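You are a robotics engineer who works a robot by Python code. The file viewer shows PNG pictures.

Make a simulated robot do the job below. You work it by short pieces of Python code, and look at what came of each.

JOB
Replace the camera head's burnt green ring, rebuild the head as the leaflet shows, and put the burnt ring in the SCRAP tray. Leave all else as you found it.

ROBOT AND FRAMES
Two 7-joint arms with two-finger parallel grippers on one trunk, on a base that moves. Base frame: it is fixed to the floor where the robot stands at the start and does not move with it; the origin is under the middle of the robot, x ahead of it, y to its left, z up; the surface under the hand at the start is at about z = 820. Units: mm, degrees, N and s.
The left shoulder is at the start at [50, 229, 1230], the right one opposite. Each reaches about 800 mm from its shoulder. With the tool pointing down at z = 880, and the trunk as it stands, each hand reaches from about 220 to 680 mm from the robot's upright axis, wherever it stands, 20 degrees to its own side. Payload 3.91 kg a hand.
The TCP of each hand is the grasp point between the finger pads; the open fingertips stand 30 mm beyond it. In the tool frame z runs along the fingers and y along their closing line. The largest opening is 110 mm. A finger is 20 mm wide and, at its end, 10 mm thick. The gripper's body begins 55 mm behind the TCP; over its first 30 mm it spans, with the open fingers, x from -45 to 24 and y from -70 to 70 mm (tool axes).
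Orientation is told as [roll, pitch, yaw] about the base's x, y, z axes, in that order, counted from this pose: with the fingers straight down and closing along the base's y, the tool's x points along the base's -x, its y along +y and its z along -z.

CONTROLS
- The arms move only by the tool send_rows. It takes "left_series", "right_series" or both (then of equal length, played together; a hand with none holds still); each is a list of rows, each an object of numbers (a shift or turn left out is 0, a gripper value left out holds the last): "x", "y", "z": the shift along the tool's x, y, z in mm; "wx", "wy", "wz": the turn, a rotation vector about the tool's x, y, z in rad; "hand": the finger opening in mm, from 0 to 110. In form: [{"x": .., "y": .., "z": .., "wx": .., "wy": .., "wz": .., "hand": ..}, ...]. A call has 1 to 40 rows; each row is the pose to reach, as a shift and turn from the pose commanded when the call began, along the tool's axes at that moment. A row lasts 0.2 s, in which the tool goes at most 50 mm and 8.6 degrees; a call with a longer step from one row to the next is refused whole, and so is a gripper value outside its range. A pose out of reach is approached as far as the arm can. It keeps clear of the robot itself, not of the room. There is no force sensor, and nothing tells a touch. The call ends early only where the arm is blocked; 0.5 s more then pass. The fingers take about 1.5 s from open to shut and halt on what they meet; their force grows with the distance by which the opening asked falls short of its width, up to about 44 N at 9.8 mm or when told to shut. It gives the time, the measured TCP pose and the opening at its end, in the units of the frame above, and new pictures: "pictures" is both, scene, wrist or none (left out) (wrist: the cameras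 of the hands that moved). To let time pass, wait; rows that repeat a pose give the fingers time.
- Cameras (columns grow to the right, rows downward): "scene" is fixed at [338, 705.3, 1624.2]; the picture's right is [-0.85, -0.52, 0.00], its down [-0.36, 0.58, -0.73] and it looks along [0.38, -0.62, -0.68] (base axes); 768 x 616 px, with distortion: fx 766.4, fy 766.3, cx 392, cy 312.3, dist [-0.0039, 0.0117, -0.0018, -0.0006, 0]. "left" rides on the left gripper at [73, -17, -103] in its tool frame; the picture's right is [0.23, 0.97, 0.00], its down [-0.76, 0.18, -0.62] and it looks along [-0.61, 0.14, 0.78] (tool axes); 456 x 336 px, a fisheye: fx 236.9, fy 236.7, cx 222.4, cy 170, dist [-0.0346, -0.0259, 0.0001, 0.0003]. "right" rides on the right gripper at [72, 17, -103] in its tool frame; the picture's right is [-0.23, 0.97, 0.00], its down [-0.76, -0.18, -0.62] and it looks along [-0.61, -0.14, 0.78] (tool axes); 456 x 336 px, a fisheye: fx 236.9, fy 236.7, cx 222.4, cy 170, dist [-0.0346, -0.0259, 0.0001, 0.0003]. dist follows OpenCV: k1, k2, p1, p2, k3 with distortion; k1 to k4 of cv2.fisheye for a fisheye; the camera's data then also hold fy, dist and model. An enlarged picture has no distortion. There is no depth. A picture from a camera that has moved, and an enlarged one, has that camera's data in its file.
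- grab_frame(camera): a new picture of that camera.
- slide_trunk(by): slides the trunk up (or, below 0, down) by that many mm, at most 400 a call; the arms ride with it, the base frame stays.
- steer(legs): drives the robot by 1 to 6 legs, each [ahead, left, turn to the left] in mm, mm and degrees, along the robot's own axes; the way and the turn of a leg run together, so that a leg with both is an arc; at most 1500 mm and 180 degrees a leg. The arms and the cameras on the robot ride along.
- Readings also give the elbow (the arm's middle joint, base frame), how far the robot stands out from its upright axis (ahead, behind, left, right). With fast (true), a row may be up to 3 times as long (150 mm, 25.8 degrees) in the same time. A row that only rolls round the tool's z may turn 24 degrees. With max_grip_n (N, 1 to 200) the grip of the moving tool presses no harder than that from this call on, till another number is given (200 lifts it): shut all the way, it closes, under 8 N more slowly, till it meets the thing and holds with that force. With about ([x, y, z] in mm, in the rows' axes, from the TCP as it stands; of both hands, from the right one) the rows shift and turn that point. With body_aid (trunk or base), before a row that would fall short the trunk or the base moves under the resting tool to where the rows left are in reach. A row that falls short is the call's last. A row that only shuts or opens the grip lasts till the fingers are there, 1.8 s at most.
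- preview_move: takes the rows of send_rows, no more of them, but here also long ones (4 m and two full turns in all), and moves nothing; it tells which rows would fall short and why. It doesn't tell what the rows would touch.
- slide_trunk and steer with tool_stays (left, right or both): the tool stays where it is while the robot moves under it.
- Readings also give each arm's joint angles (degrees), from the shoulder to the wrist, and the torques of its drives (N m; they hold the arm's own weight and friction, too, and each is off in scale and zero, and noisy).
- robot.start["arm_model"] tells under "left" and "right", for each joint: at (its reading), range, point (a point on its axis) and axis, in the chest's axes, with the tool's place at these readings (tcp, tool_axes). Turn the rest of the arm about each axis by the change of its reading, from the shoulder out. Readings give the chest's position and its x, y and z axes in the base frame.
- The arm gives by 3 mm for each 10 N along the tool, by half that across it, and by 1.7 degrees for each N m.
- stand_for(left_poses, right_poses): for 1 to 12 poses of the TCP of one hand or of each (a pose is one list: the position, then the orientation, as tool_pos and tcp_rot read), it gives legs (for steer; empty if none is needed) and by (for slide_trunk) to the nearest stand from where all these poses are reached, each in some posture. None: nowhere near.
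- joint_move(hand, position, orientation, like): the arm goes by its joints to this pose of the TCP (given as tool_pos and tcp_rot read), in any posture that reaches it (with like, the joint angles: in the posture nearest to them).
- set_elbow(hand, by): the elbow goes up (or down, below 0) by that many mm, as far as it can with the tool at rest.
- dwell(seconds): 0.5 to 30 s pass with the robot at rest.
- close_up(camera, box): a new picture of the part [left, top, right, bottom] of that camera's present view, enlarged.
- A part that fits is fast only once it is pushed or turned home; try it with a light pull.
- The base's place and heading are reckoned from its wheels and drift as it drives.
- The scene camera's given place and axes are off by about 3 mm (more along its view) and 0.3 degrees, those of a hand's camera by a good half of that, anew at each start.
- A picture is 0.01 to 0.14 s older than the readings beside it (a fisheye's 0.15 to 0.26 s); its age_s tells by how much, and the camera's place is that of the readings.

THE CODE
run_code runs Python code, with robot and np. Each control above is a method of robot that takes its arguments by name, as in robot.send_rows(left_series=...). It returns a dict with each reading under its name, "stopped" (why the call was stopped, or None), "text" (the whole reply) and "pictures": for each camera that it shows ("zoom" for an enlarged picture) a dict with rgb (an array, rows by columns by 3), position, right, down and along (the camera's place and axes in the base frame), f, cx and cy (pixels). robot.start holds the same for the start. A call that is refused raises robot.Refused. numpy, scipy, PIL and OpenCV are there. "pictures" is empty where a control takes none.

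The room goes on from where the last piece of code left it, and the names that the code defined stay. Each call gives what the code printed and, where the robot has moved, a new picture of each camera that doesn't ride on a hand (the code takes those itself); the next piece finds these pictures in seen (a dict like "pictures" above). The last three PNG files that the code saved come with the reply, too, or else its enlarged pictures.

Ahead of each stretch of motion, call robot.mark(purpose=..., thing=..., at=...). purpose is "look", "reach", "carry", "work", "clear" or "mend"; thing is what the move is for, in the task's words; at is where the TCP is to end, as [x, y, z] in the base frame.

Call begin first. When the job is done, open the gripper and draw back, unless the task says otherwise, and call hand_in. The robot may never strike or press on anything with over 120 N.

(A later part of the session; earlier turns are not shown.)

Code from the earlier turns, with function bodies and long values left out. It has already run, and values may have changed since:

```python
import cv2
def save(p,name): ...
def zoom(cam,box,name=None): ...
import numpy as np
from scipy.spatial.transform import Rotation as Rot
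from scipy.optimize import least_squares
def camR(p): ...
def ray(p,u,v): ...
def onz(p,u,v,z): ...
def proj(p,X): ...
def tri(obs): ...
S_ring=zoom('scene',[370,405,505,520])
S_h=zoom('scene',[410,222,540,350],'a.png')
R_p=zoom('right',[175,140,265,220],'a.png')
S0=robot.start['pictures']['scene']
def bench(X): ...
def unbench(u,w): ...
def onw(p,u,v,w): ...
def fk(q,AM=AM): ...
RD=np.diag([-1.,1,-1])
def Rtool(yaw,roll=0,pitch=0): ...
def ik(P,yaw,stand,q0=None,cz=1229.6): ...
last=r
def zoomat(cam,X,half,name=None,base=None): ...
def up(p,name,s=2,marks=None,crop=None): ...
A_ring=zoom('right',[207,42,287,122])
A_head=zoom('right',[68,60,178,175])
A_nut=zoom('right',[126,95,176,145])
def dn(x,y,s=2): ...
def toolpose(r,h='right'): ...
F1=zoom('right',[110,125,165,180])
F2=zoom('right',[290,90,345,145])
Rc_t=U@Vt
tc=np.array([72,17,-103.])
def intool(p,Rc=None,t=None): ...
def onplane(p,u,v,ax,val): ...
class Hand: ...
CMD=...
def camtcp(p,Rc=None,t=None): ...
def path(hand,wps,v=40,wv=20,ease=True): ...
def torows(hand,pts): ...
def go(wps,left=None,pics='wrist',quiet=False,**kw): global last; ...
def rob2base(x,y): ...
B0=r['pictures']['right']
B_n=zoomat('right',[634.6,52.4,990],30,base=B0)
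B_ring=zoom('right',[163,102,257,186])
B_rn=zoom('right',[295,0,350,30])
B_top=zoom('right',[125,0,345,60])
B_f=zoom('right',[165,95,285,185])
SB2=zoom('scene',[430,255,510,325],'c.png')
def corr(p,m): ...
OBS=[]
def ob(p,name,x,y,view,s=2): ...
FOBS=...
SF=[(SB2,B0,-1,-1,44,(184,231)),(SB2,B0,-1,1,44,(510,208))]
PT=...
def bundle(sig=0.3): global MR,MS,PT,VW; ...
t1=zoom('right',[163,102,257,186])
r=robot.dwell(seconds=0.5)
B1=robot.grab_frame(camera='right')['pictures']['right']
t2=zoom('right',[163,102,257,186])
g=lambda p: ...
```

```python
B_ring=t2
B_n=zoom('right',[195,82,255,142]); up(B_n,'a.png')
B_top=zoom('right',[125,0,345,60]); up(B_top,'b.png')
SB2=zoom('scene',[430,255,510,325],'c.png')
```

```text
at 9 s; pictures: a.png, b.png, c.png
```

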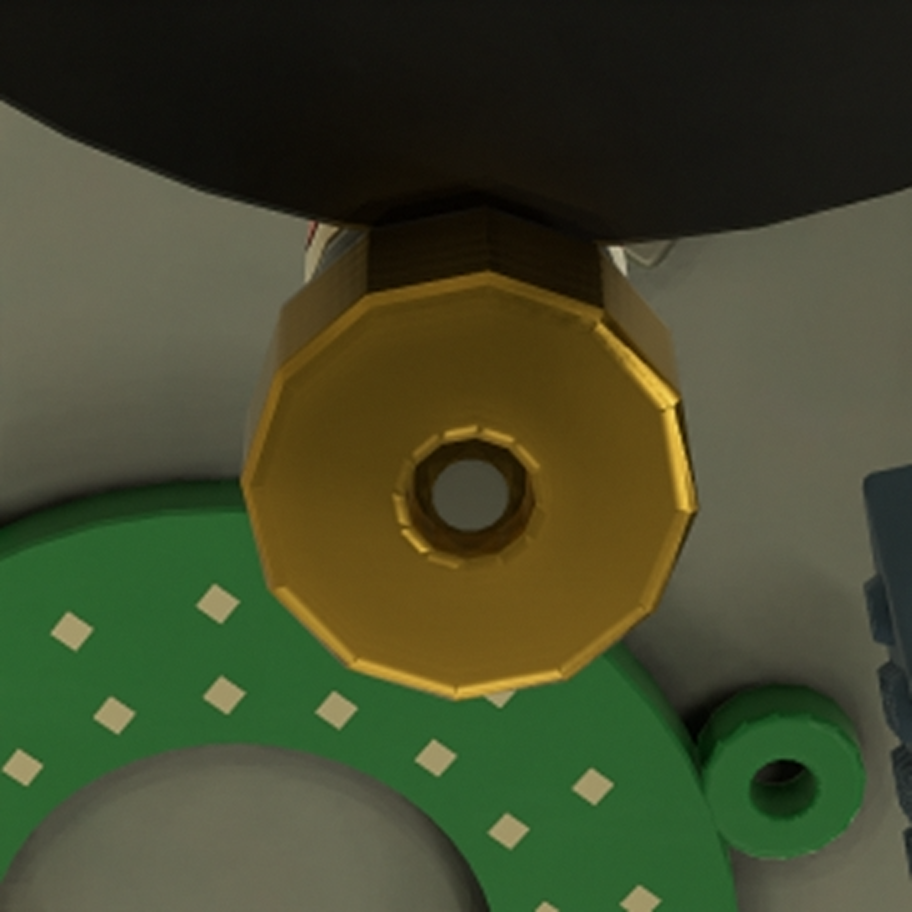

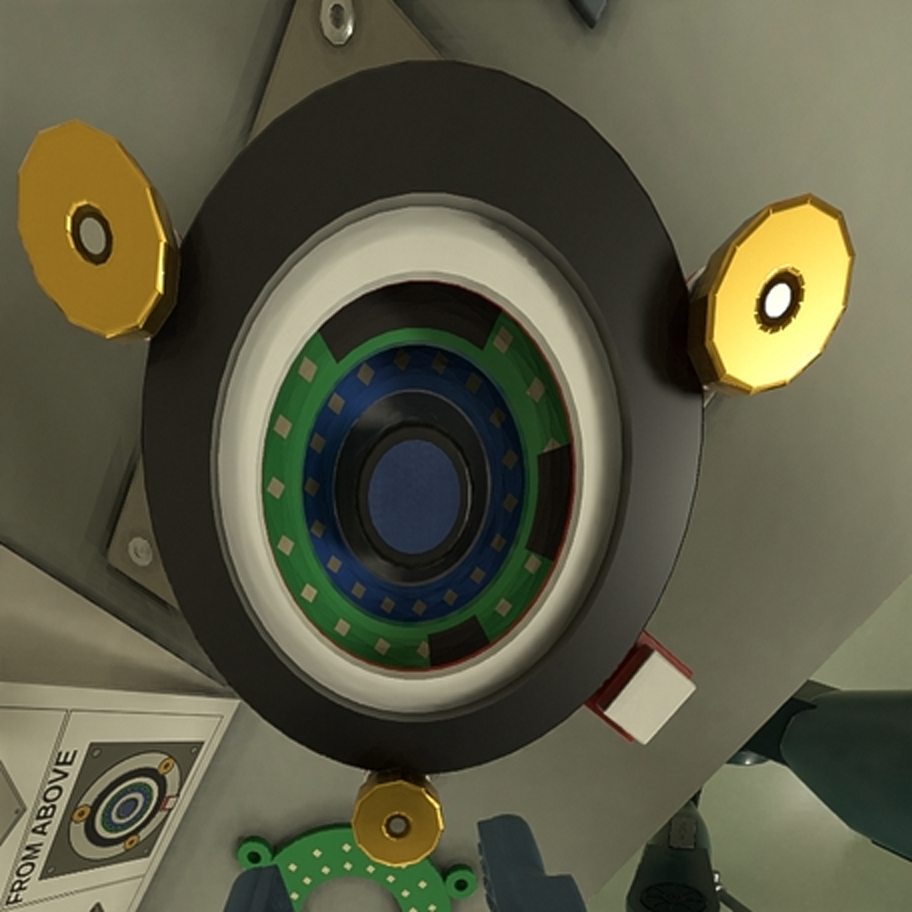

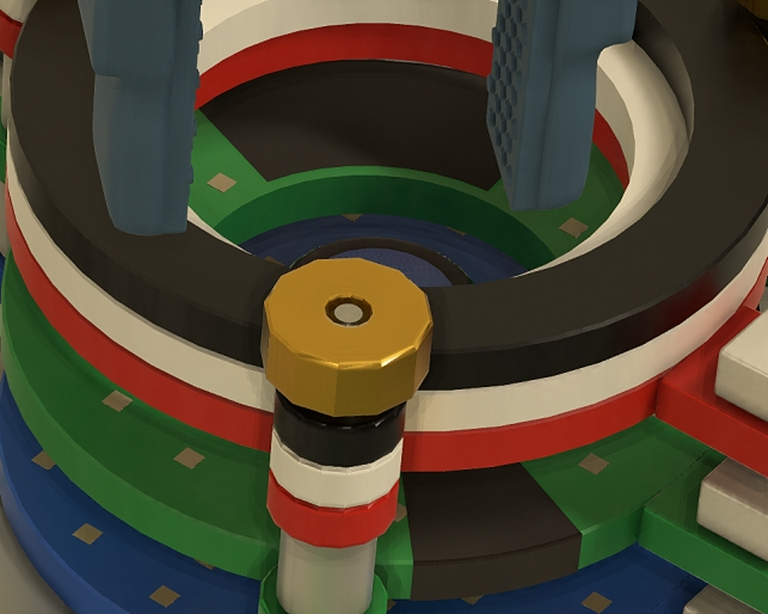

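```python
def atpose(p,P,R):
    q=dict(p); q['position']=np.array(P)+R@tc; q['right'],q['down'],q['along']=Rc_t@R.T; return q
def atcmd(p,c=None):
    c=c or CMD['right']; return atpose(p,c['P'],Rtool(c['yaw']))
OBS=[o for o in OBS if o[3]!='B']
for n,q in dict(e0=(144,281),e1=(821,370),e2=(425,772),tbn=(777,709)).items(): ob(atcmd(B_ring),n,*q,'B')
ob(atcmd(B_n),'nL',470,495,'B'); ob(atcmd(B_top),'nR',778,300,'B'); ob(atcmd(B_top),'nF',92,236,'B'); ob(atcmd(B_top),'tbr',650,697,'B')
SF=[(SB2,dict(CMD['right']),'B',-1,-1,44,(187,232)),(SB2,dict(CMD['right']),'B',-1,1,44,(513,210))]
VSIG={'A':(0.4,1.5)}
def bundle(show=True):
    global MR,MS,PT,VW,HW,DW
    names=sorted(set(o[1] for o in OBS)); views=sorted(set(o[3] for o in OBS)-{'S'})
    x0=np.r_[np.zeros(12),9.6,0,np.concatenate([PT[n] for n in names]),np.zeros(6*len(views))]
    def un(x):
        pts={n:x[14+3*i:17+3*i] for i,n in enumerate(names)}; k=14+3*len(names)
        return x[:6],x[6:12],x[12],x[13],pts,{v:x[k+6*i:k+6*i+6] for i,v in enumerate(views)}
    RAY={}
    def e(p,X,uv,key):
        if key not in RAY: RAY[key]=camR(p)@ray(p,*uv)
        d=np.array([p['right'],p['down'],p['along']]).T@RAY[key]; return np.cross(d,X-p['position'])
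    def f(x,show=False):
        mr,ms,hw,dw,pts,vw=un(x); res=[]
        for i,(p,n,uv,v) in enumerate(OBS):
            q=corr(p,ms) if v=='S' else corr(p,mr+vw[v])
            c=e(q,pts[n],uv,('o',i)); res+=list(c/0.15)
            if show and np.linalg.norm(c)>0.25: print(n,v,round(np.linalg.norm(c),2))
        for i,(p,sx,sy,w,uv) in enumerate(FOBS):
            c=e(corr(intool(p),mr),np.array([sx*hw,sy*(w/2+dw),30]),uv,('f',i)); res+=list(c/0.4)
            if show and np.linalg.norm(c)>0.4: print('f',sx,sy,w,round(np.linalg.norm(c),2))
        for i,(ps,cm,v,sx,sy,w,uv) in enumerate(SF):
            R=Rtool(cm['yaw']); dP=R@Rc_t.T@vw[v][3:]
            c=e(corr(ps,ms),cm['P']+dP+R@np.array([sx*hw,sy*(w/2+dw),30]),uv,('s',i)); res+=list(c/0.5)
            if show: print('sf',round(np.linalg.norm(c),2))
        res+=list(mr[:3]/0.2)+list(mr[3:]/1.5)+list(ms[:3]/0.6)+list(ms[3:]/8)
        for v in views:
            a,b=VSIG.get(v,(0.1,0.4)); res+=list(vw[v][:3]/a)+list(vw[v][3:]/b)
        for g in (['e0','e1','e2'],['nL','nR','nF']):
            for i in range(3):
                res.append((np.linalg.norm(pts[g[i]]-pts[g[i-1]])-114.32)/0.1); res.append((pts[g[i]][2]-pts[g[i-1]][2])/0.3)
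        return np.array(res)
    s=least_squares(f,x0); f(s.x,show)
    MR,MS,HW,DW,pts,VW=un(s.x); PT.update(pts)
    print('cost',s.cost,'MR',MR,'MS',MS,HW,DW); print(VW)
    for n in names: print(n,pts[n])
bundle()
def rc(p,c=None): return corr(atcmd(p,c),MR)
def sc(p): return corr(p,MS)
print(onz(rc(B_n),*dn(470,495),PT['nL'][2]))
```

```text
e1 A 0.42
tbn A 0.57
tbr A 0.31
e1 S 0.31
tbn S 0.34
tbr S 0.33
e1 B 0.25
tbn B 0.37
f -1 -1 44 0.53
sf 0.38
sf 0.18
cost 39.028113825729065 MR [-0.01 -0.13 -0.01 -0.38 -0.09 -2.46] MS [ 0.09 -0.16 -0.18 -1.64 -1.73  3.34] 9.684488813865164 0.6225119960420487
{'A': array([-0.08,  0.01,  0.11, -2.45,  0.43, -0.99]), 'B': array([ 0.02,  0.05, -0.03, -0.05,  0.09,  0.16])}
e0 [662.55 167.12 827.26]
e1 [552.21 136.97 827.06]
e2 [581.29 247.54 827.04]
nF [719.98 -23.32 993.63]
nL [632.39  50.12 993.65]
nR [612.62 -62.46 993.73]
scr [574.57 -76.63 829.39]
tbn [528.21 201.47 834.27]
tbr [583.01   0.32 972.17]
[632.31  49.83 993.65]
at 9 s; pictures: none, as the robot has not moved
```

```python
def settle():
    global last
    last=robot.dwell(seconds=0.5); return last
def rzoom(Xt,half=30,name=None,marks=None):
    """zoom of right camera about a point in the tool frame"""
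    u,v=proj(intool(B0),Xt)[0]
    p=zoom('right',[int(round(max(0,u-half))),int(round(max(0,v-half))),int(round(min(456,u+half))),int(round(min(336,v+half)))])
    if name: up(p,name,marks=None if marks is None else proj(rc(p),marks))
    return p
def szoom(X,half=45,name=None,marks=None,s=1):
    p=zoomat('scene',X,half,base=sc(S0))
    if name: up(p,name,s,marks=None if marks is None else proj(sc(p),marks))
    return p
def tl(p): return corr(intool(p),MR)
robot.mark(purpose='reach',thing='first nut',at=[632.4,50.1,1014.5])
go([dict(P=[632.4,50.1,1025],w=36,n=2),dict(P=[632.4,50.1,1014.5],n=2)],pics='none'); settle()
C_n=rzoom([0,0,22],45,'a.png',[PT['nL']])
SC=szoom(PT['nL'],40,'b.png',[PT['nL']])
C_top=zoom('right',[110,0,370,60]); up(C_top,'c.png',marks=proj(rc(C_top),[PT[k] for k in ['nF','nR','tbr']]))
```

```text
t=10.2 cmd=[ 632.4   50.1 1014.5] yaw=-233.3 err=[ 1.1 -1.1 -0.8] rot=[0.1, 0.1],0.2 w=35.7 stop=None
   q=[91.8, 55.6, -97.4, 108.4, -90.9, 84.2, 130.7] tq=[13.74, -0.8, 6.36, -0.76, -0.46, -0.18, 0.26] el=[548.3, -237.7, 1235.9] chest=[131.3, 92.3, 1232.9]
at 11 s; pictures: scene, a.png, b.png, c.png
```

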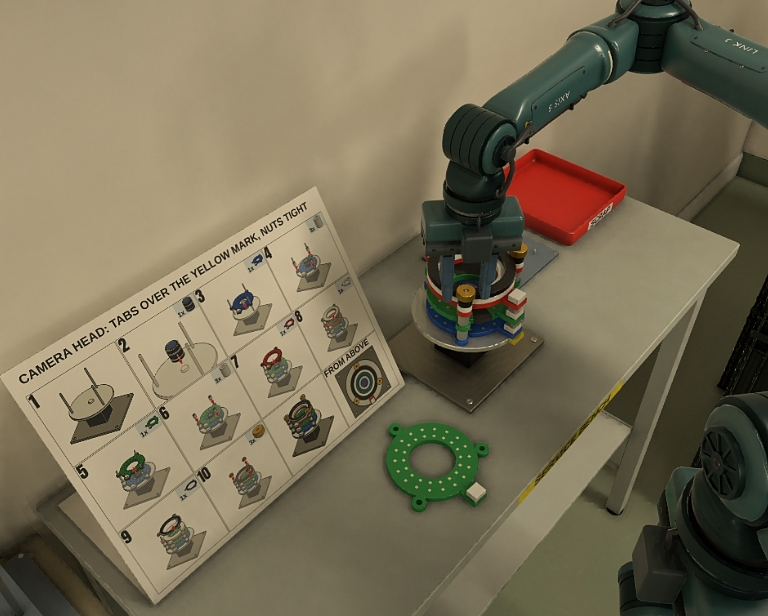

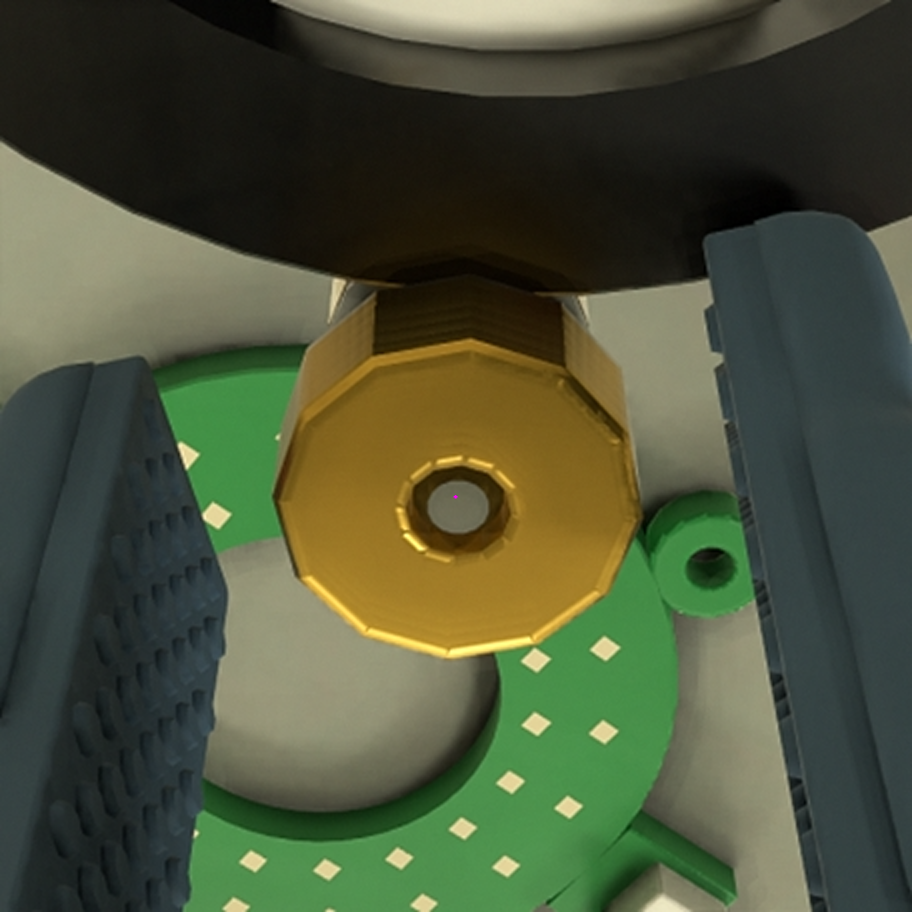

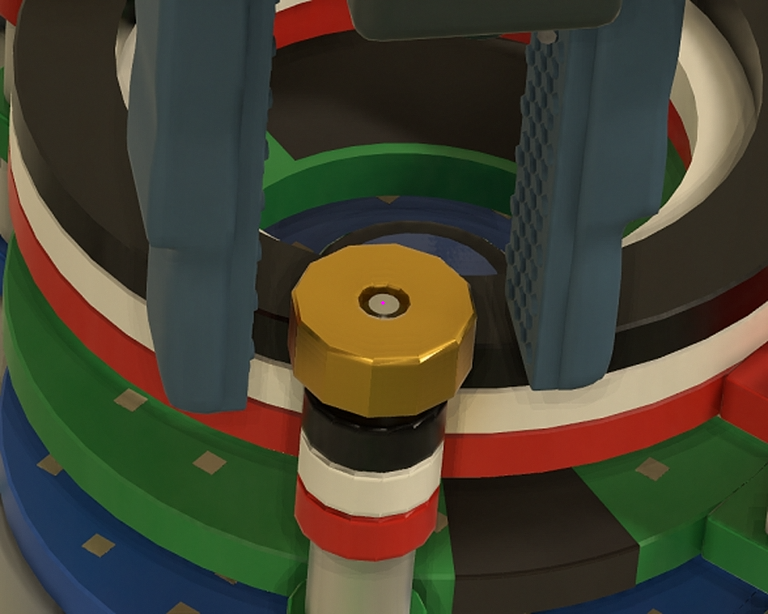

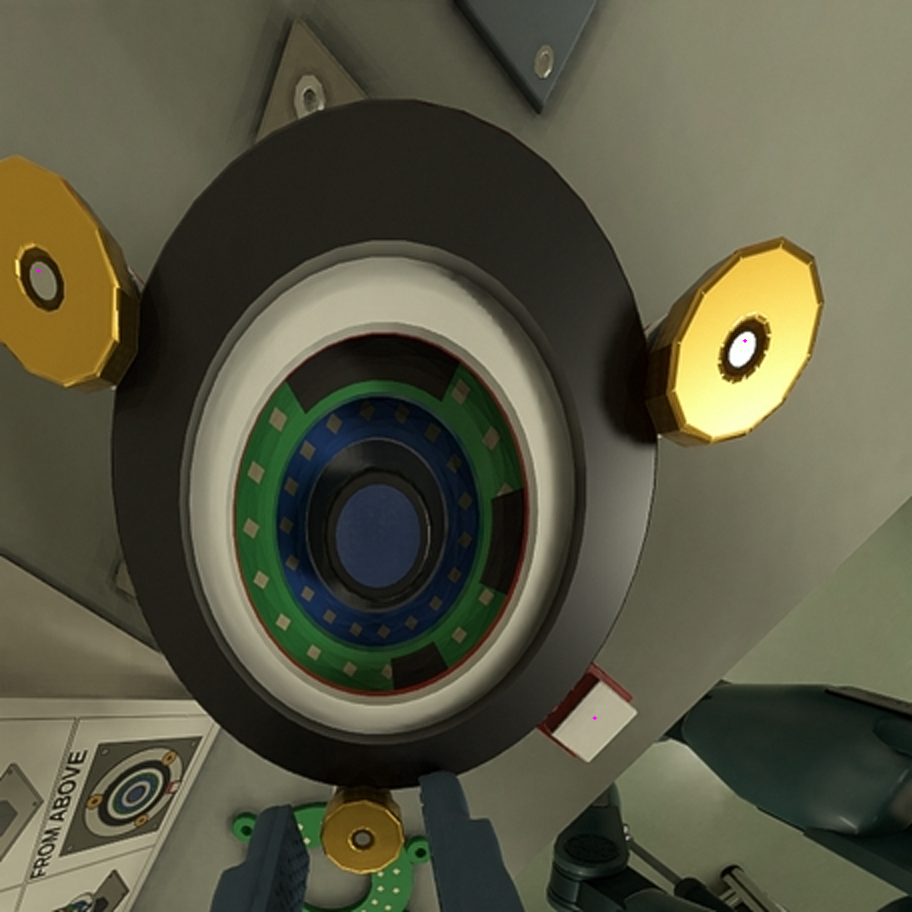

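```python
ob(atcmd(C_n),'nL',458,507,'C'); ob(atcmd(C_n),'e1',711,568,'C'); ob(atcmd(C_top),'nF',43,280,'C'); ob(atcmd(C_top),'nR',742,349,'C')
SF+=[(SC,dict(CMD['right']),'C',-1,-1,36,(247,410)),(SC,dict(CMD['right']),'C',-1,1,36,(531,390))]
robot.mark(purpose='work',thing='first nut',at=[632.4,50.1,1014.5])
go([dict(w=0,n=1)],pics='none')
go([dict(yaw=-233.3+270,wv=22.5)],pics='none'); settle()
print(last['right_width'],last['right_joint torques'])
D_n=rzoom([0,0,22],45,'a.png',[PT['nL']])
SD=szoom(PT['nL'],40,'b.png',[PT['nL']])
```

```text
t=11.5 cmd=[ 632.4   50.1 1014.5] yaw=-233.3 err=[ 0.9 -1.1 -0.4] rot=[0.1, 0.1],0.2 w=22.8 stop=None
   q=[91.8, 55.6, -97.4, 108.4, -90.9, 84.2, 130.7] tq=[13.84, -0.32, 6.45, -0.58, -0.53, -0.31, 0.3] el=[548.3, -237.7, 1235.9] chest=[131.2, 92.3, 1232.9]
t=14.5 cmd=[ 632.4   50.1 1014.5] yaw=36.7 err=[-0.5 -0.7  1.3] rot=[0.1, 0.0],0.5 w=22.8 stop=None
   q=[93.3, 55.7, -98.7, 108.7, -90.1, 83.7, -139.7] tq=[12.83, 0.26, 5.83, -1.47, -0.97, -0.18, 0.22] el=[548.8, -236.8, 1237.3] chest=[132.5, 93.9, 1229.6]
22.8 [13.09, 0.3, 5.72, -1.92, -0.89, -0.06, 0.31]
at 15 s; pictures: scene, a.png, b.png
```

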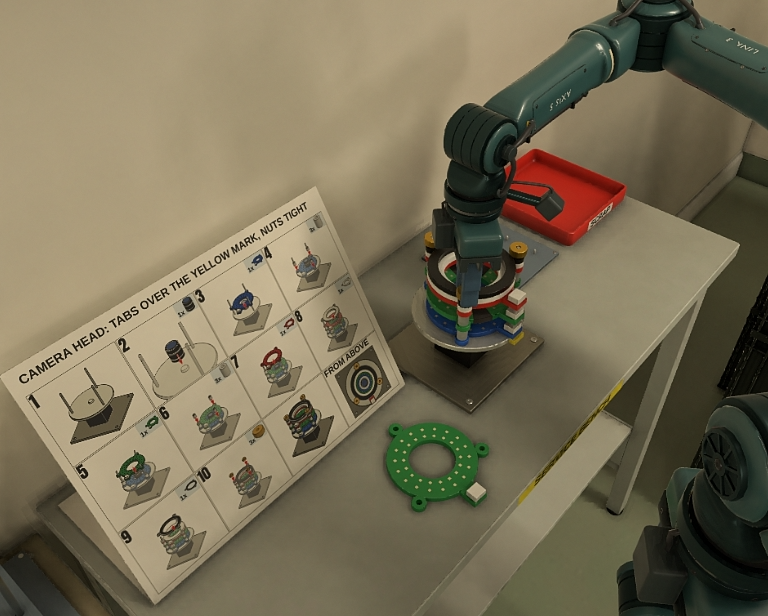

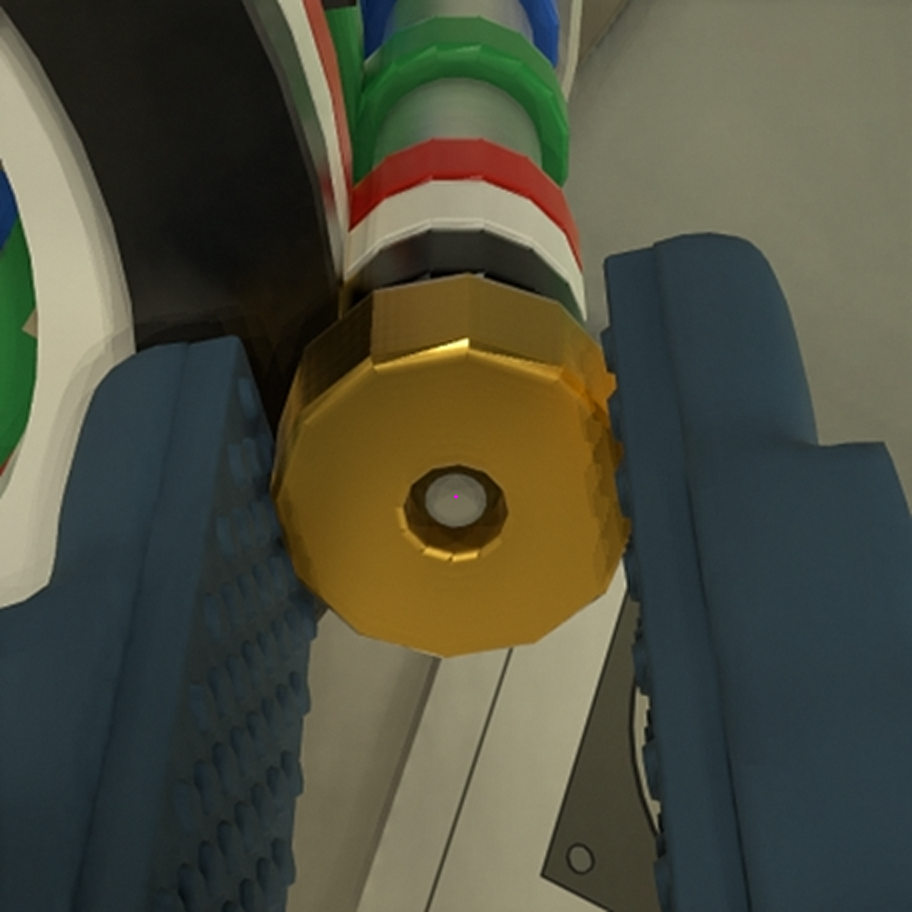

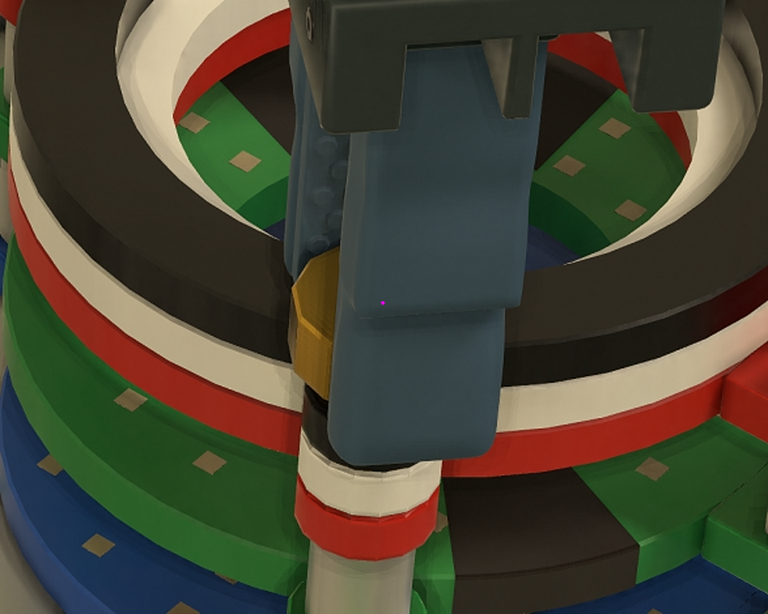

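```python
x,y=632.4,50.1
robot.mark(purpose='work',thing='first nut',at=[x,y,1018.5])
wps=[dict(w=32,n=1),dict(P=[x,y,1015.6],yaw=-263.3,wv=23.5),dict(w=0,n=1),dict(P=[x,y,1018.5],yaw=36.7,wv=23.5)]
try:
    go(wps,pics='none'); ok=True
except robot.Refused as e:
    print(e); ok=False
if ok:
    settle(); print(last['right_tool_pos'],last['right_joint torques'])
    E_n=rzoom([0,0,22],45,'a.png',[PT['nL']])
    SE=szoom(PT['nL'],40,'b.png',[PT['nL']])
```

```text
t=21.9 cmd=[ 632.4   50.1 1018.5] yaw=36.7 err=[ 0.9 -0.5 -1.1] rot=[0.0, 0.3],0.2 w=21.3 stop=None
   q=[92.6, 55.6, -98.0, 108.6, -90.3, 84.0, -139.4] tq=[14.4, 1.4, 6.91, -1.01, -0.32, 0.68, 0.22] el=[546.6, -237.9, 1240.1] chest=[133.6, 93.1, 1232.7]
[633.3, 49.6, 1017.4] [14.81, 0.85, 6.66, -0.84, -0.42, 0.79, 0.29]
at 22 s; pictures: scene, a.png, b.png
```

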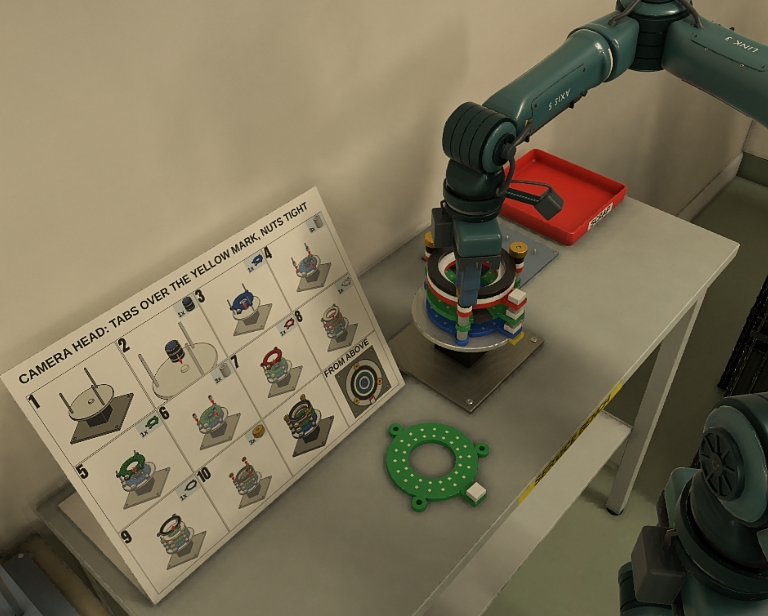

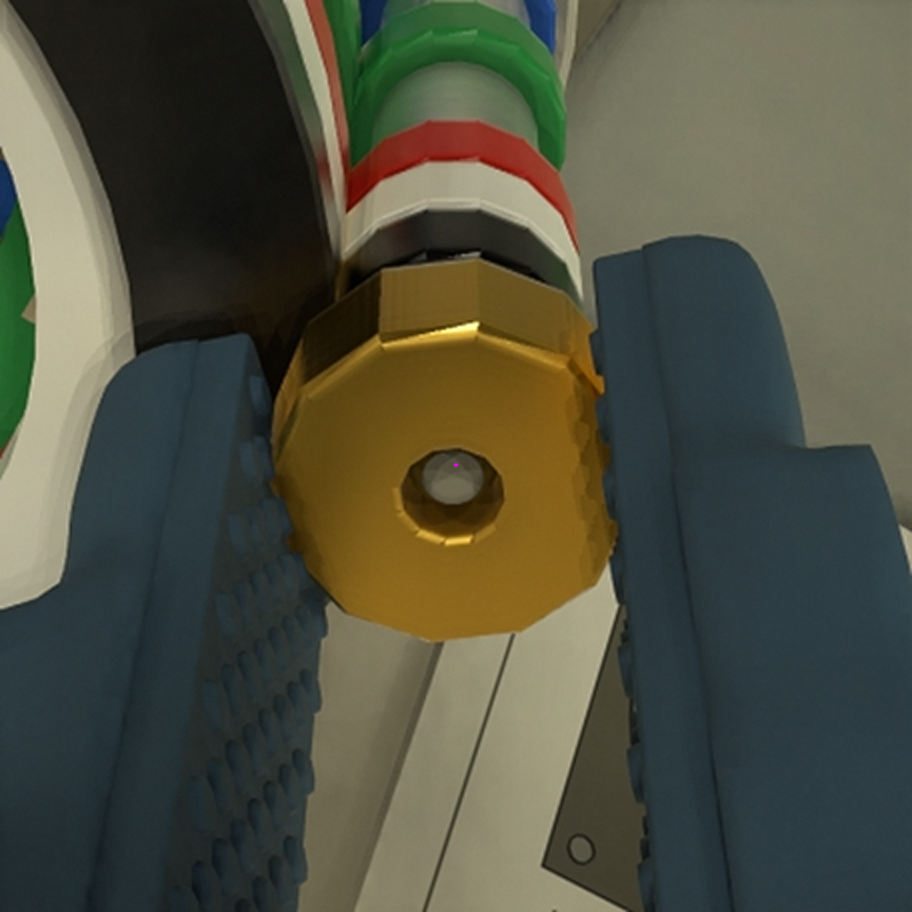

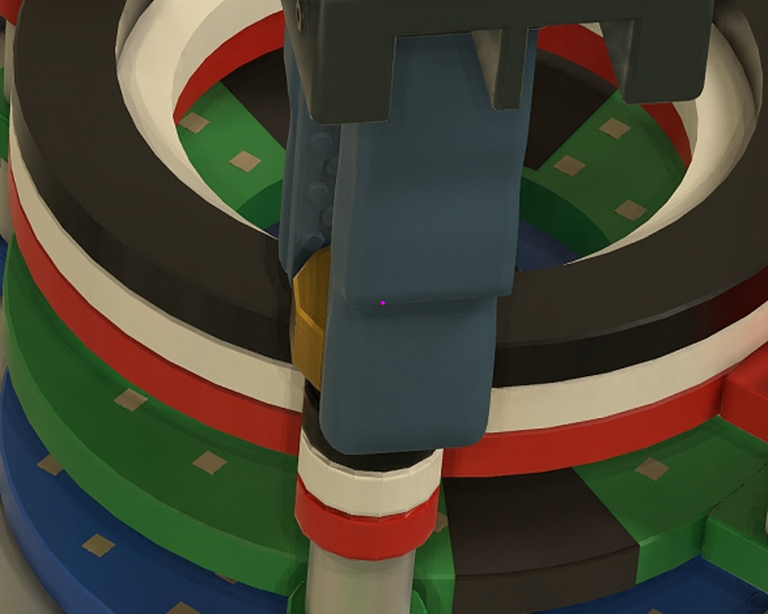

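```python
def unstroke(x,y,z0,y0,y1,rise=3.0):
    return go([dict(w=32,n=1),dict(P=[x,y,z0],yaw=y0,wv=23.5),dict(w=0,n=1),dict(P=[x,y,z0+rise],yaw=y1,wv=23.5)],pics='none')
robot.mark(purpose='work',thing='first nut',at=[x,y,1019.5])
unstroke(x,y,1016.4,-263.3,36.7); settle(); print(last['right_tool_pos'],last['right_joint torques'])
E_n=rzoom([0,0,22],45,'a.png',[PT['nL']])
SE=szoom(PT['nL'],40,'b.png',[PT['nL']])
```

```text
t=29.2 cmd=[ 632.4   50.1 1019.4] yaw=36.7 err=[ 0.4 -0.8 -1.5] rot=[0.0, 0.3],0.4 w=22.1 stop=None
   q=[92.1, 55.6, -97.6, 108.6, -90.6, 84.2, -139.4] tq=[16.69, -0.37, 8.99, -0.81, -0.79, -0.25, 0.25] el=[546.6, -237.9, 1240.1] chest=[131.6, 94.1, 1234.1]
[632.8, 49.2, 1017.9] [17.33, 0.18, 9.21, -1.23, -0.92, -0.46, 0.32]
at 30 s; pictures: scene, a.png, b.png
```

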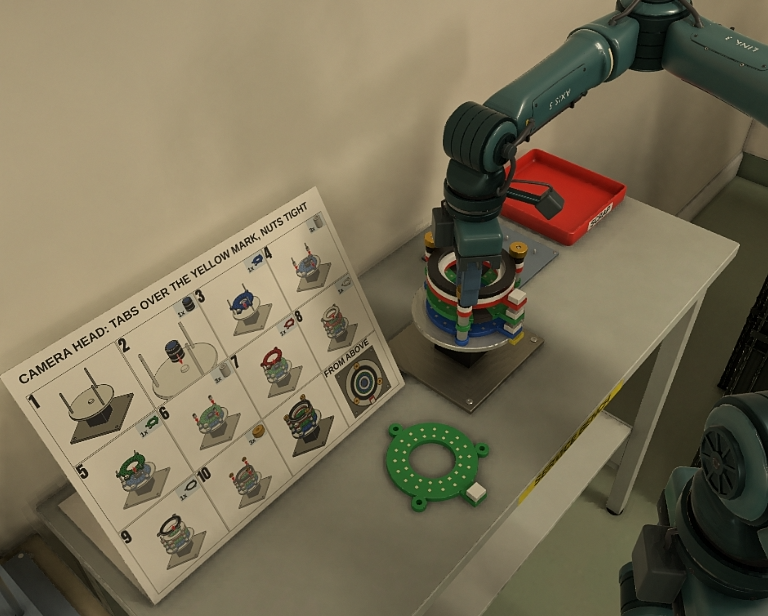

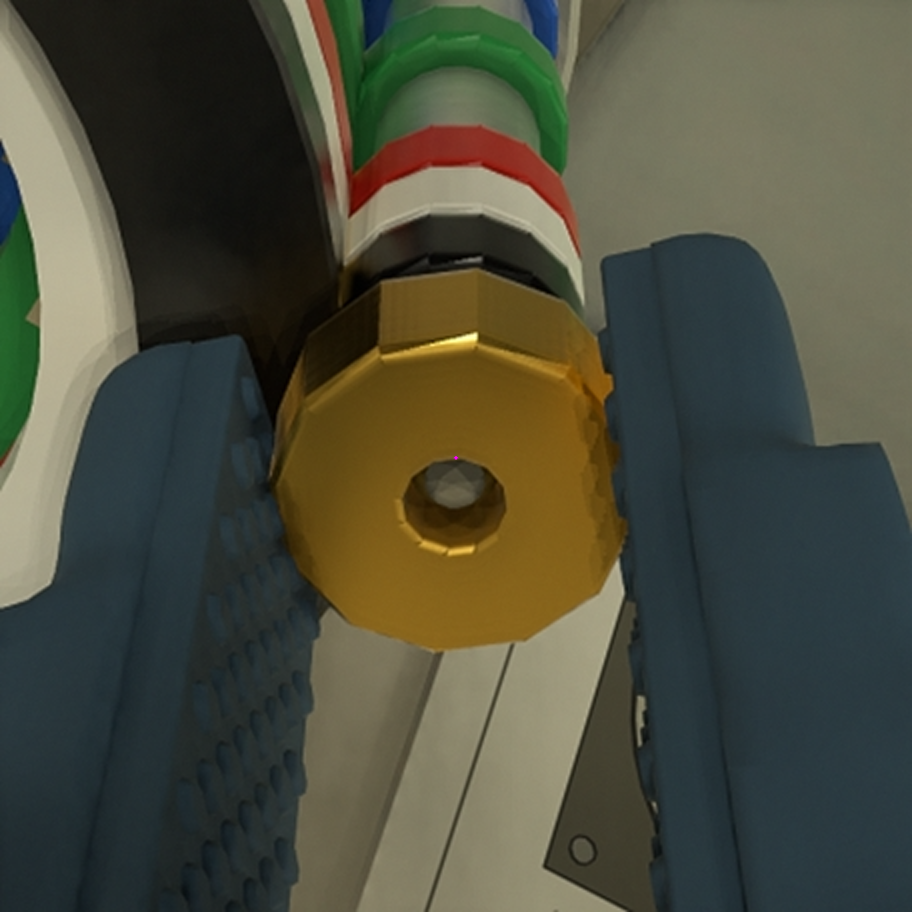

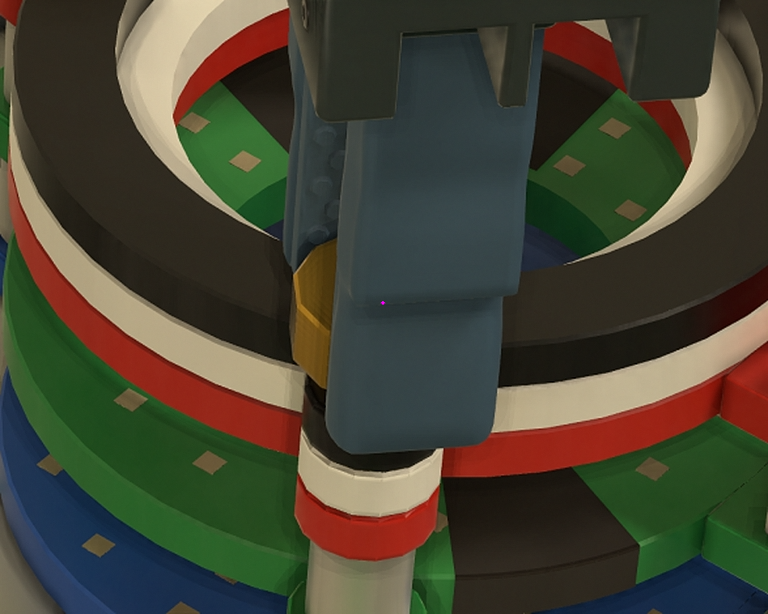

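```python
T=870.
def held(r,base):
    tq=np.array(r['right_joint torques']); return tq[0]-base[0],tq[2]-base[1]
robot.mark(purpose='work',thing='first nut',at=[x,y,1021])
for k,(y0,y1) in enumerate([(-263.3,61.7),(-268.3,61.7)]):
    r=unstroke(x,y,1014.5+T/360,y0,y1,3.0); T+=y1-y0
    h=held(r,(13.8,6.3)); print(T,h)
    if r['stopped'] or h[0]+h[1]<2: break
settle()
E_n=rzoom([0,0,22],45,'a.png',[PT['nL']])
SE=szoom(PT['nL'],40,'b.png',[PT['nL']])
```

```text
t=37.0 cmd=[ 632.4    50.1  1019.92] yaw=61.7 err=[ 0.5  -1.7  -0.72] rot=[0.0, 0.2],-0.1 w=22.3 stop=None
   q=[90.7, 55.7, -96.0, 108.8, -91.3, 85.0, -164.1] tq=[16.78, -0.11, 9.44, -1.11, -0.84, -0.54, 0.23] el=[548.7, -236.2, 1237.4] chest=[131.7, 92.5, 1235.2]
1195.0 (np.float64(2.9800000000000004), np.float64(3.1399999999999997))
t=44.6 cmd=[ 632.4    50.1  1020.82] yaw=61.7 err=[ 0.1  -0.7   0.38] rot=[-0.2, -0.3],0.4 w=22.4 stop=None
   q=[92.4, 56.0, -96.9, 109.0, -90.5, 84.6, -164.4] tq=[14.04, 0.16, 6.16, -0.05, -0.19, 0.27, 0.29] el=[547.8, -239.7, 1238.0] chest=[131.9, 93.1, 1232.8]
1525.0 (np.float64(0.23999999999999844), np.float64(-0.13999999999999968))
at 45 s; pictures: scene, a.png, b.png
```

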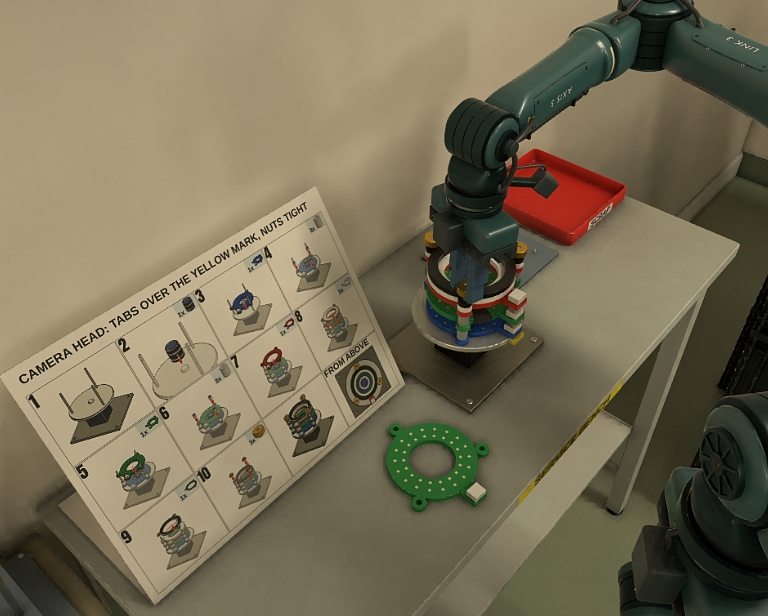

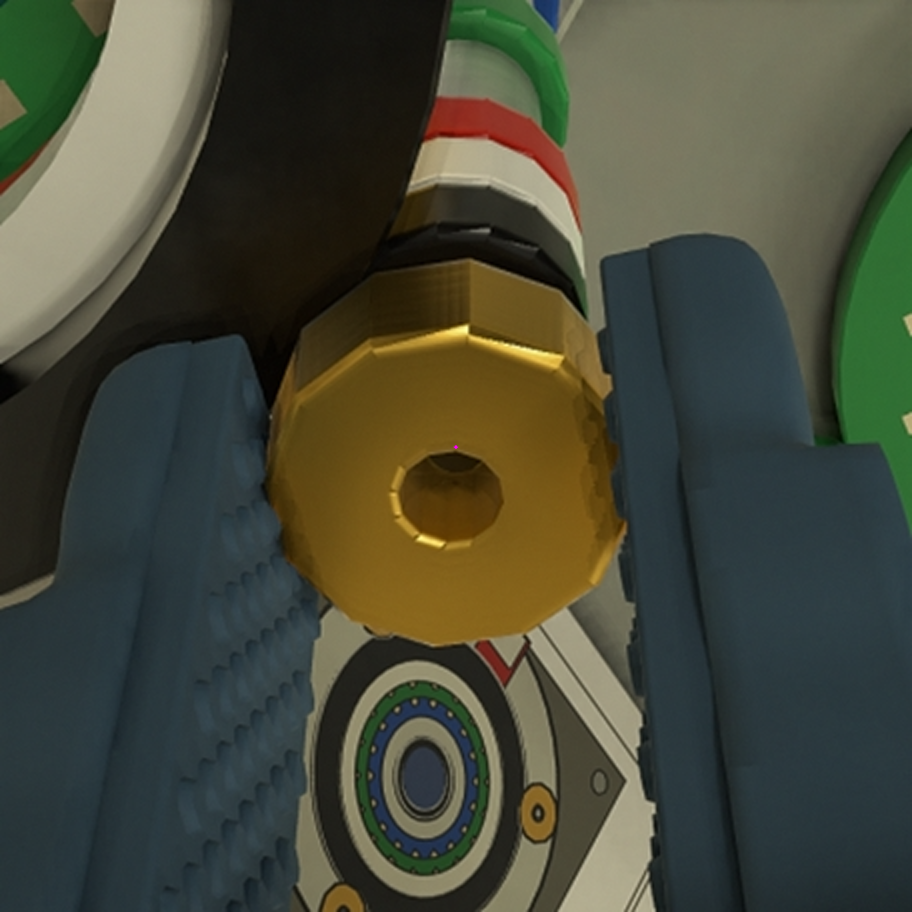

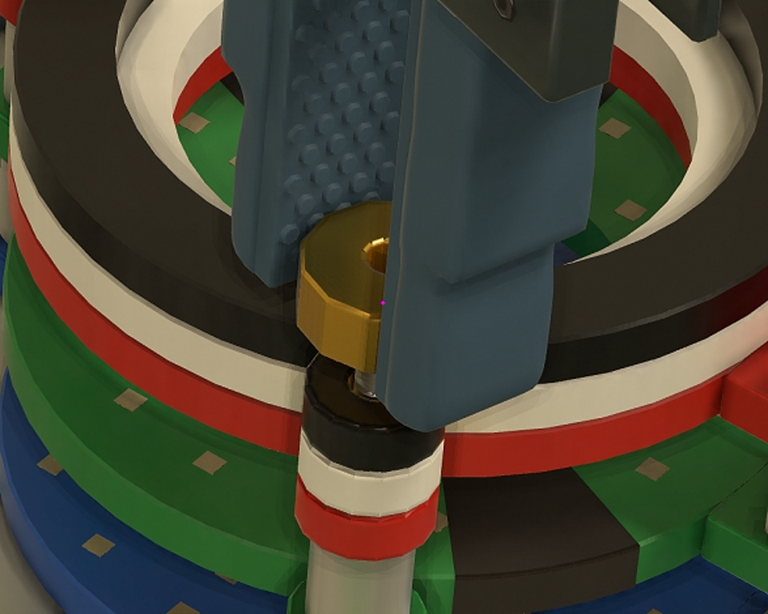

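```python
bundle()
Ah=corr(A_head,MR+VW['A'])
SP=zoom('scene',[465,205,565,285],'a.png')
for q in [(20,306),(193,364),(41,461),(204,513),(61,585),(210,630)]:
    X=onz(Ah,*dn(*q),831); print(q,X,bench(X),proj(sc(SP),X))
print('wall',[bench(onz(sc(S0),*q,820)) for q in [(360,275),(475,195)]],[bench(onz(Ah,*dn(*q),820)) for q in [(0,715),(400,815)]])
```

```text
e1 A 0.41
tbn A 0.57
tbr A 0.31
e1 S 0.31
tbn S 0.34
tbr S 0.33
tbn B 0.36
f -1 -1 44 0.54
sf 0.41
sf 0.23
sf 0.17
sf 0.18
cost 40.74184307401719 MR [-0.02 -0.11  0.   -0.31 -0.07 -2.51] MS [ 0.11 -0.18 -0.18 -1.87 -1.64  3.14] 9.692415164449066 0.6175500462857939
{'A': array([-0.09, -0.03,  0.09, -2.23,  0.34, -0.98]), 'B': array([ 0.05,  0.03, -0.04, -0.02,  0.27,  0.48]), 'C': array([-0.04,  0.04,  0.02, -0.03, -0.19, -0.33])}
e0 [662.23 167.5  827.24]
e1 [551.88 137.36 827.05]
e2 [580.98 247.92 827.05]
nF [719.71 -23.   993.51]
nL [632.14  50.47 993.57]
nR [612.34 -62.11 993.63]
scr [574.21 -76.19 829.4 ]
tbn [527.91 201.86 834.29]
tbr [582.74   0.66 972.1 ]
(20, 306) [ 663.36 -214.66  831.  ] [691.68 -87.77] [[403.67 467.08]]
(193, 364) [ 671.65 -165.63  831.  ] [690.73 -38.04] [[266.95 584.23]]
(41, 461) [ 716.97 -224.42  831.  ] [746.18 -87.4 ] [[193.87 358.96]]
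(204, 513) [ 725.83 -174.7   831.  ] [745.65 -36.89] [[ 51.54 472.12]]
(61, 585) [ 765.93 -232.24  831.  ] [795.73 -85.99] [[  7.54 266.76]]
(210, 630) [ 774.67 -183.8   831.  ] [795.33 -36.77] [[-132.9   372.74]]
wall [array([874.03,  89.57]), array([ 873.61, -213.48])] [array([ 878.13, -121.8 ]), array([870.43,  28.04])]
at 45 s; pictures: a.png
```

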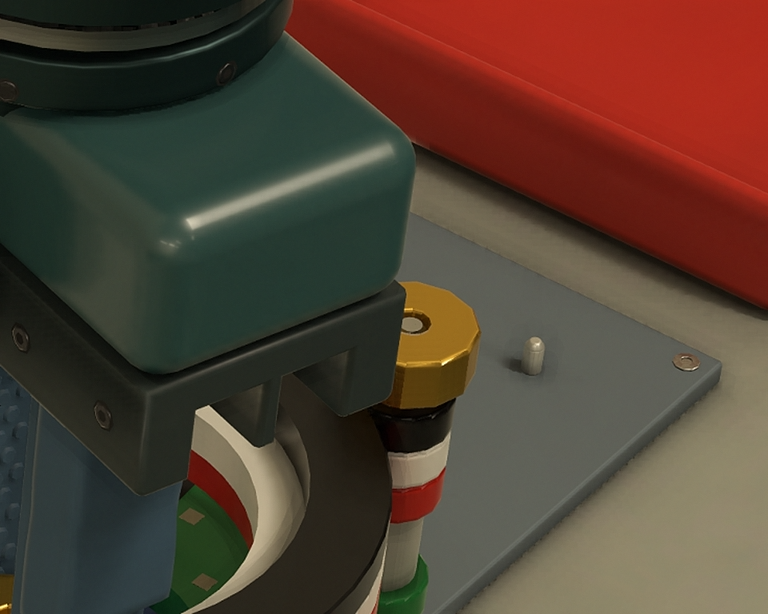

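```python
def flow(pts,yaw=None,w=None,v=38,rad=25,hand='right',yspan=(0,1),wat=0.0,vend=6,vstart=14):
    """smooth path through corner points; yaw changes over the fraction yspan of the rows"""
    c=CMD[hand]; Q=[c['P'].copy()]+[np.array(p,float) for p in pts]
    yaw=c['yaw'] if yaw is None else yaw; w=c['w'] if w is None else w
    D=[Q[0]]
    rads=rad if isinstance(rad,(list,tuple)) else [rad]*(len(Q)-2)
    for i in range(1,len(Q)-1):
        a,b,cc=Q[i-1],Q[i],Q[i+1]; la=np.linalg.norm(b-a); lb=np.linalg.norm(cc-b)
        ra=min(rads[i-1],la*(0.5 if i>1 else 1)); rb=min(rads[i-1],lb*(0.5 if i<len(Q)-2 else 1))
        p0=b+(a-b)/la*ra; p2=b+(cc-b)/lb*rb
        for t in np.linspace(0,1,12): D.append((1-t)**2*p0+2*t*(1-t)*b+t*t*p2)
    D.append(Q[-1]); D=np.array(D); s=np.r_[0,np.cumsum(np.linalg.norm(np.diff(D,axis=0),axis=1))]; L=s[-1]
    def steps(v):
        for n in range(1,200):
            st=np.array([min(v,vstart*(1+0.8*i),vend*(1+1.2*(n-1-i))) for i in range(n)])
            if st.sum()>=L: return st*L/st.sum()
    st=steps(v); need=abs(yaw-c['yaw'])/8.45/(yspan[1]-yspan[0])
    while len(st)<need+(1 if yspan!=(0,1) and need>0 else 0):
        v*=0.97; st=steps(v)
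    S=np.cumsum(st); n=len(S); out=[]
    for i,si in enumerate(S):
        P=np.array([np.interp(si,s,D[:,k]) for k in range(3)])
        f=np.clip(((i+1)/n-yspan[0])/(yspan[1]-yspan[0]),0,1)
        out.append((P,c['yaw']+(yaw-c['yaw'])*f,w if (i+1)/n>=wat else c['w']))
    out[-1]=(Q[-1],yaw,w)
    return out
print('pin',onz(sc(SP),532,371,824),bench(onz(sc(SP),532,371,824)), tri([(sc(SP),534,339),(corr(R_p,MR),113,201)]))
print('nut in hand',onplane(tl(E_n),*dn(447,498),2,21.0))
PIN={}
for i,u in enumerate([691,746]):
    for j,w_ in enumerate([-37.4,-87.6,-137.8]): PIN[(i,j)]=unbench(u,w_)
p=PIN[(1,0)]
pts=flow([[x,y,1055],[*p,1055],[*p,888]],yaw=-10,rad=[18,35],yspan=(0.1,0.7),vstart=8)
print(len(pts),np.array([q[0] for q in pts]))
print(robot.preview_move(right_series=torows('right',pts))['text'])
robot.mark(purpose='carry',thing='first nut',at=[*p,888])
go(pts,pics='none'); settle()
G_n=rzoom([0,0,35],60,'a.png',[[*PIN[k],833] for k in PIN])
G_w=zoom('right',[100,0,350,200]); up(G_w,'b.png',marks=proj(rc(G_w),[[*PIN[k],833] for k in PIN]))
```

```text
pin [ 656.06 -266.87  824.  ] [ 694.2  -140.42] (array([ 652.65, -261.56,  833.38]), array([3.91, 3.91]))
nut in hand [-0.11 -0.56 21.  ]
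16 [[ 632.4    50.1  1028.66]
 [ 632.62   49.58 1042.73]
 [ 638.14   36.29 1054.85]
 [ 648.37   11.69 1055.  ]
 [ 661.    -18.71 1055.  ]
 [ 675.3   -53.08 1055.  ]
 [ 689.59  -87.46 1055.  ]
 [ 703.88 -121.84 1055.  ]
 [ 718.1  -156.04 1053.07]
 [ 725.99 -175.03 1025.15]
 [ 726.09 -175.26  987.93]
 [ 726.09 -175.26  953.84]
 [ 726.09 -175.26  926.8 ]
 [ 726.09 -175.26  906.81]
 [ 726.09 -175.26  893.88]
 [ 726.09 -175.26  888.  ]]
every row is in reach
t=48.8 cmd=[ 726.09 -175.26  888.  ] yaw=-10.0 err=[ 1.11 -0.84 -0.2 ] rot=[0.1, 0.1],0.1 w=22.4 stop=None
   q=[77.7, 72.5, -103.4, 82.0, -90.1, 64.6, -135.7] tq=[11.76, 2.55, 6.06, -0.74, -0.34, -0.1, 0.27] el=[491.0, -315.1, 1207.4] chest=[131.5, 93.5, 1235.0]
at 49 s; pictures: scene, a.png, b.png
```

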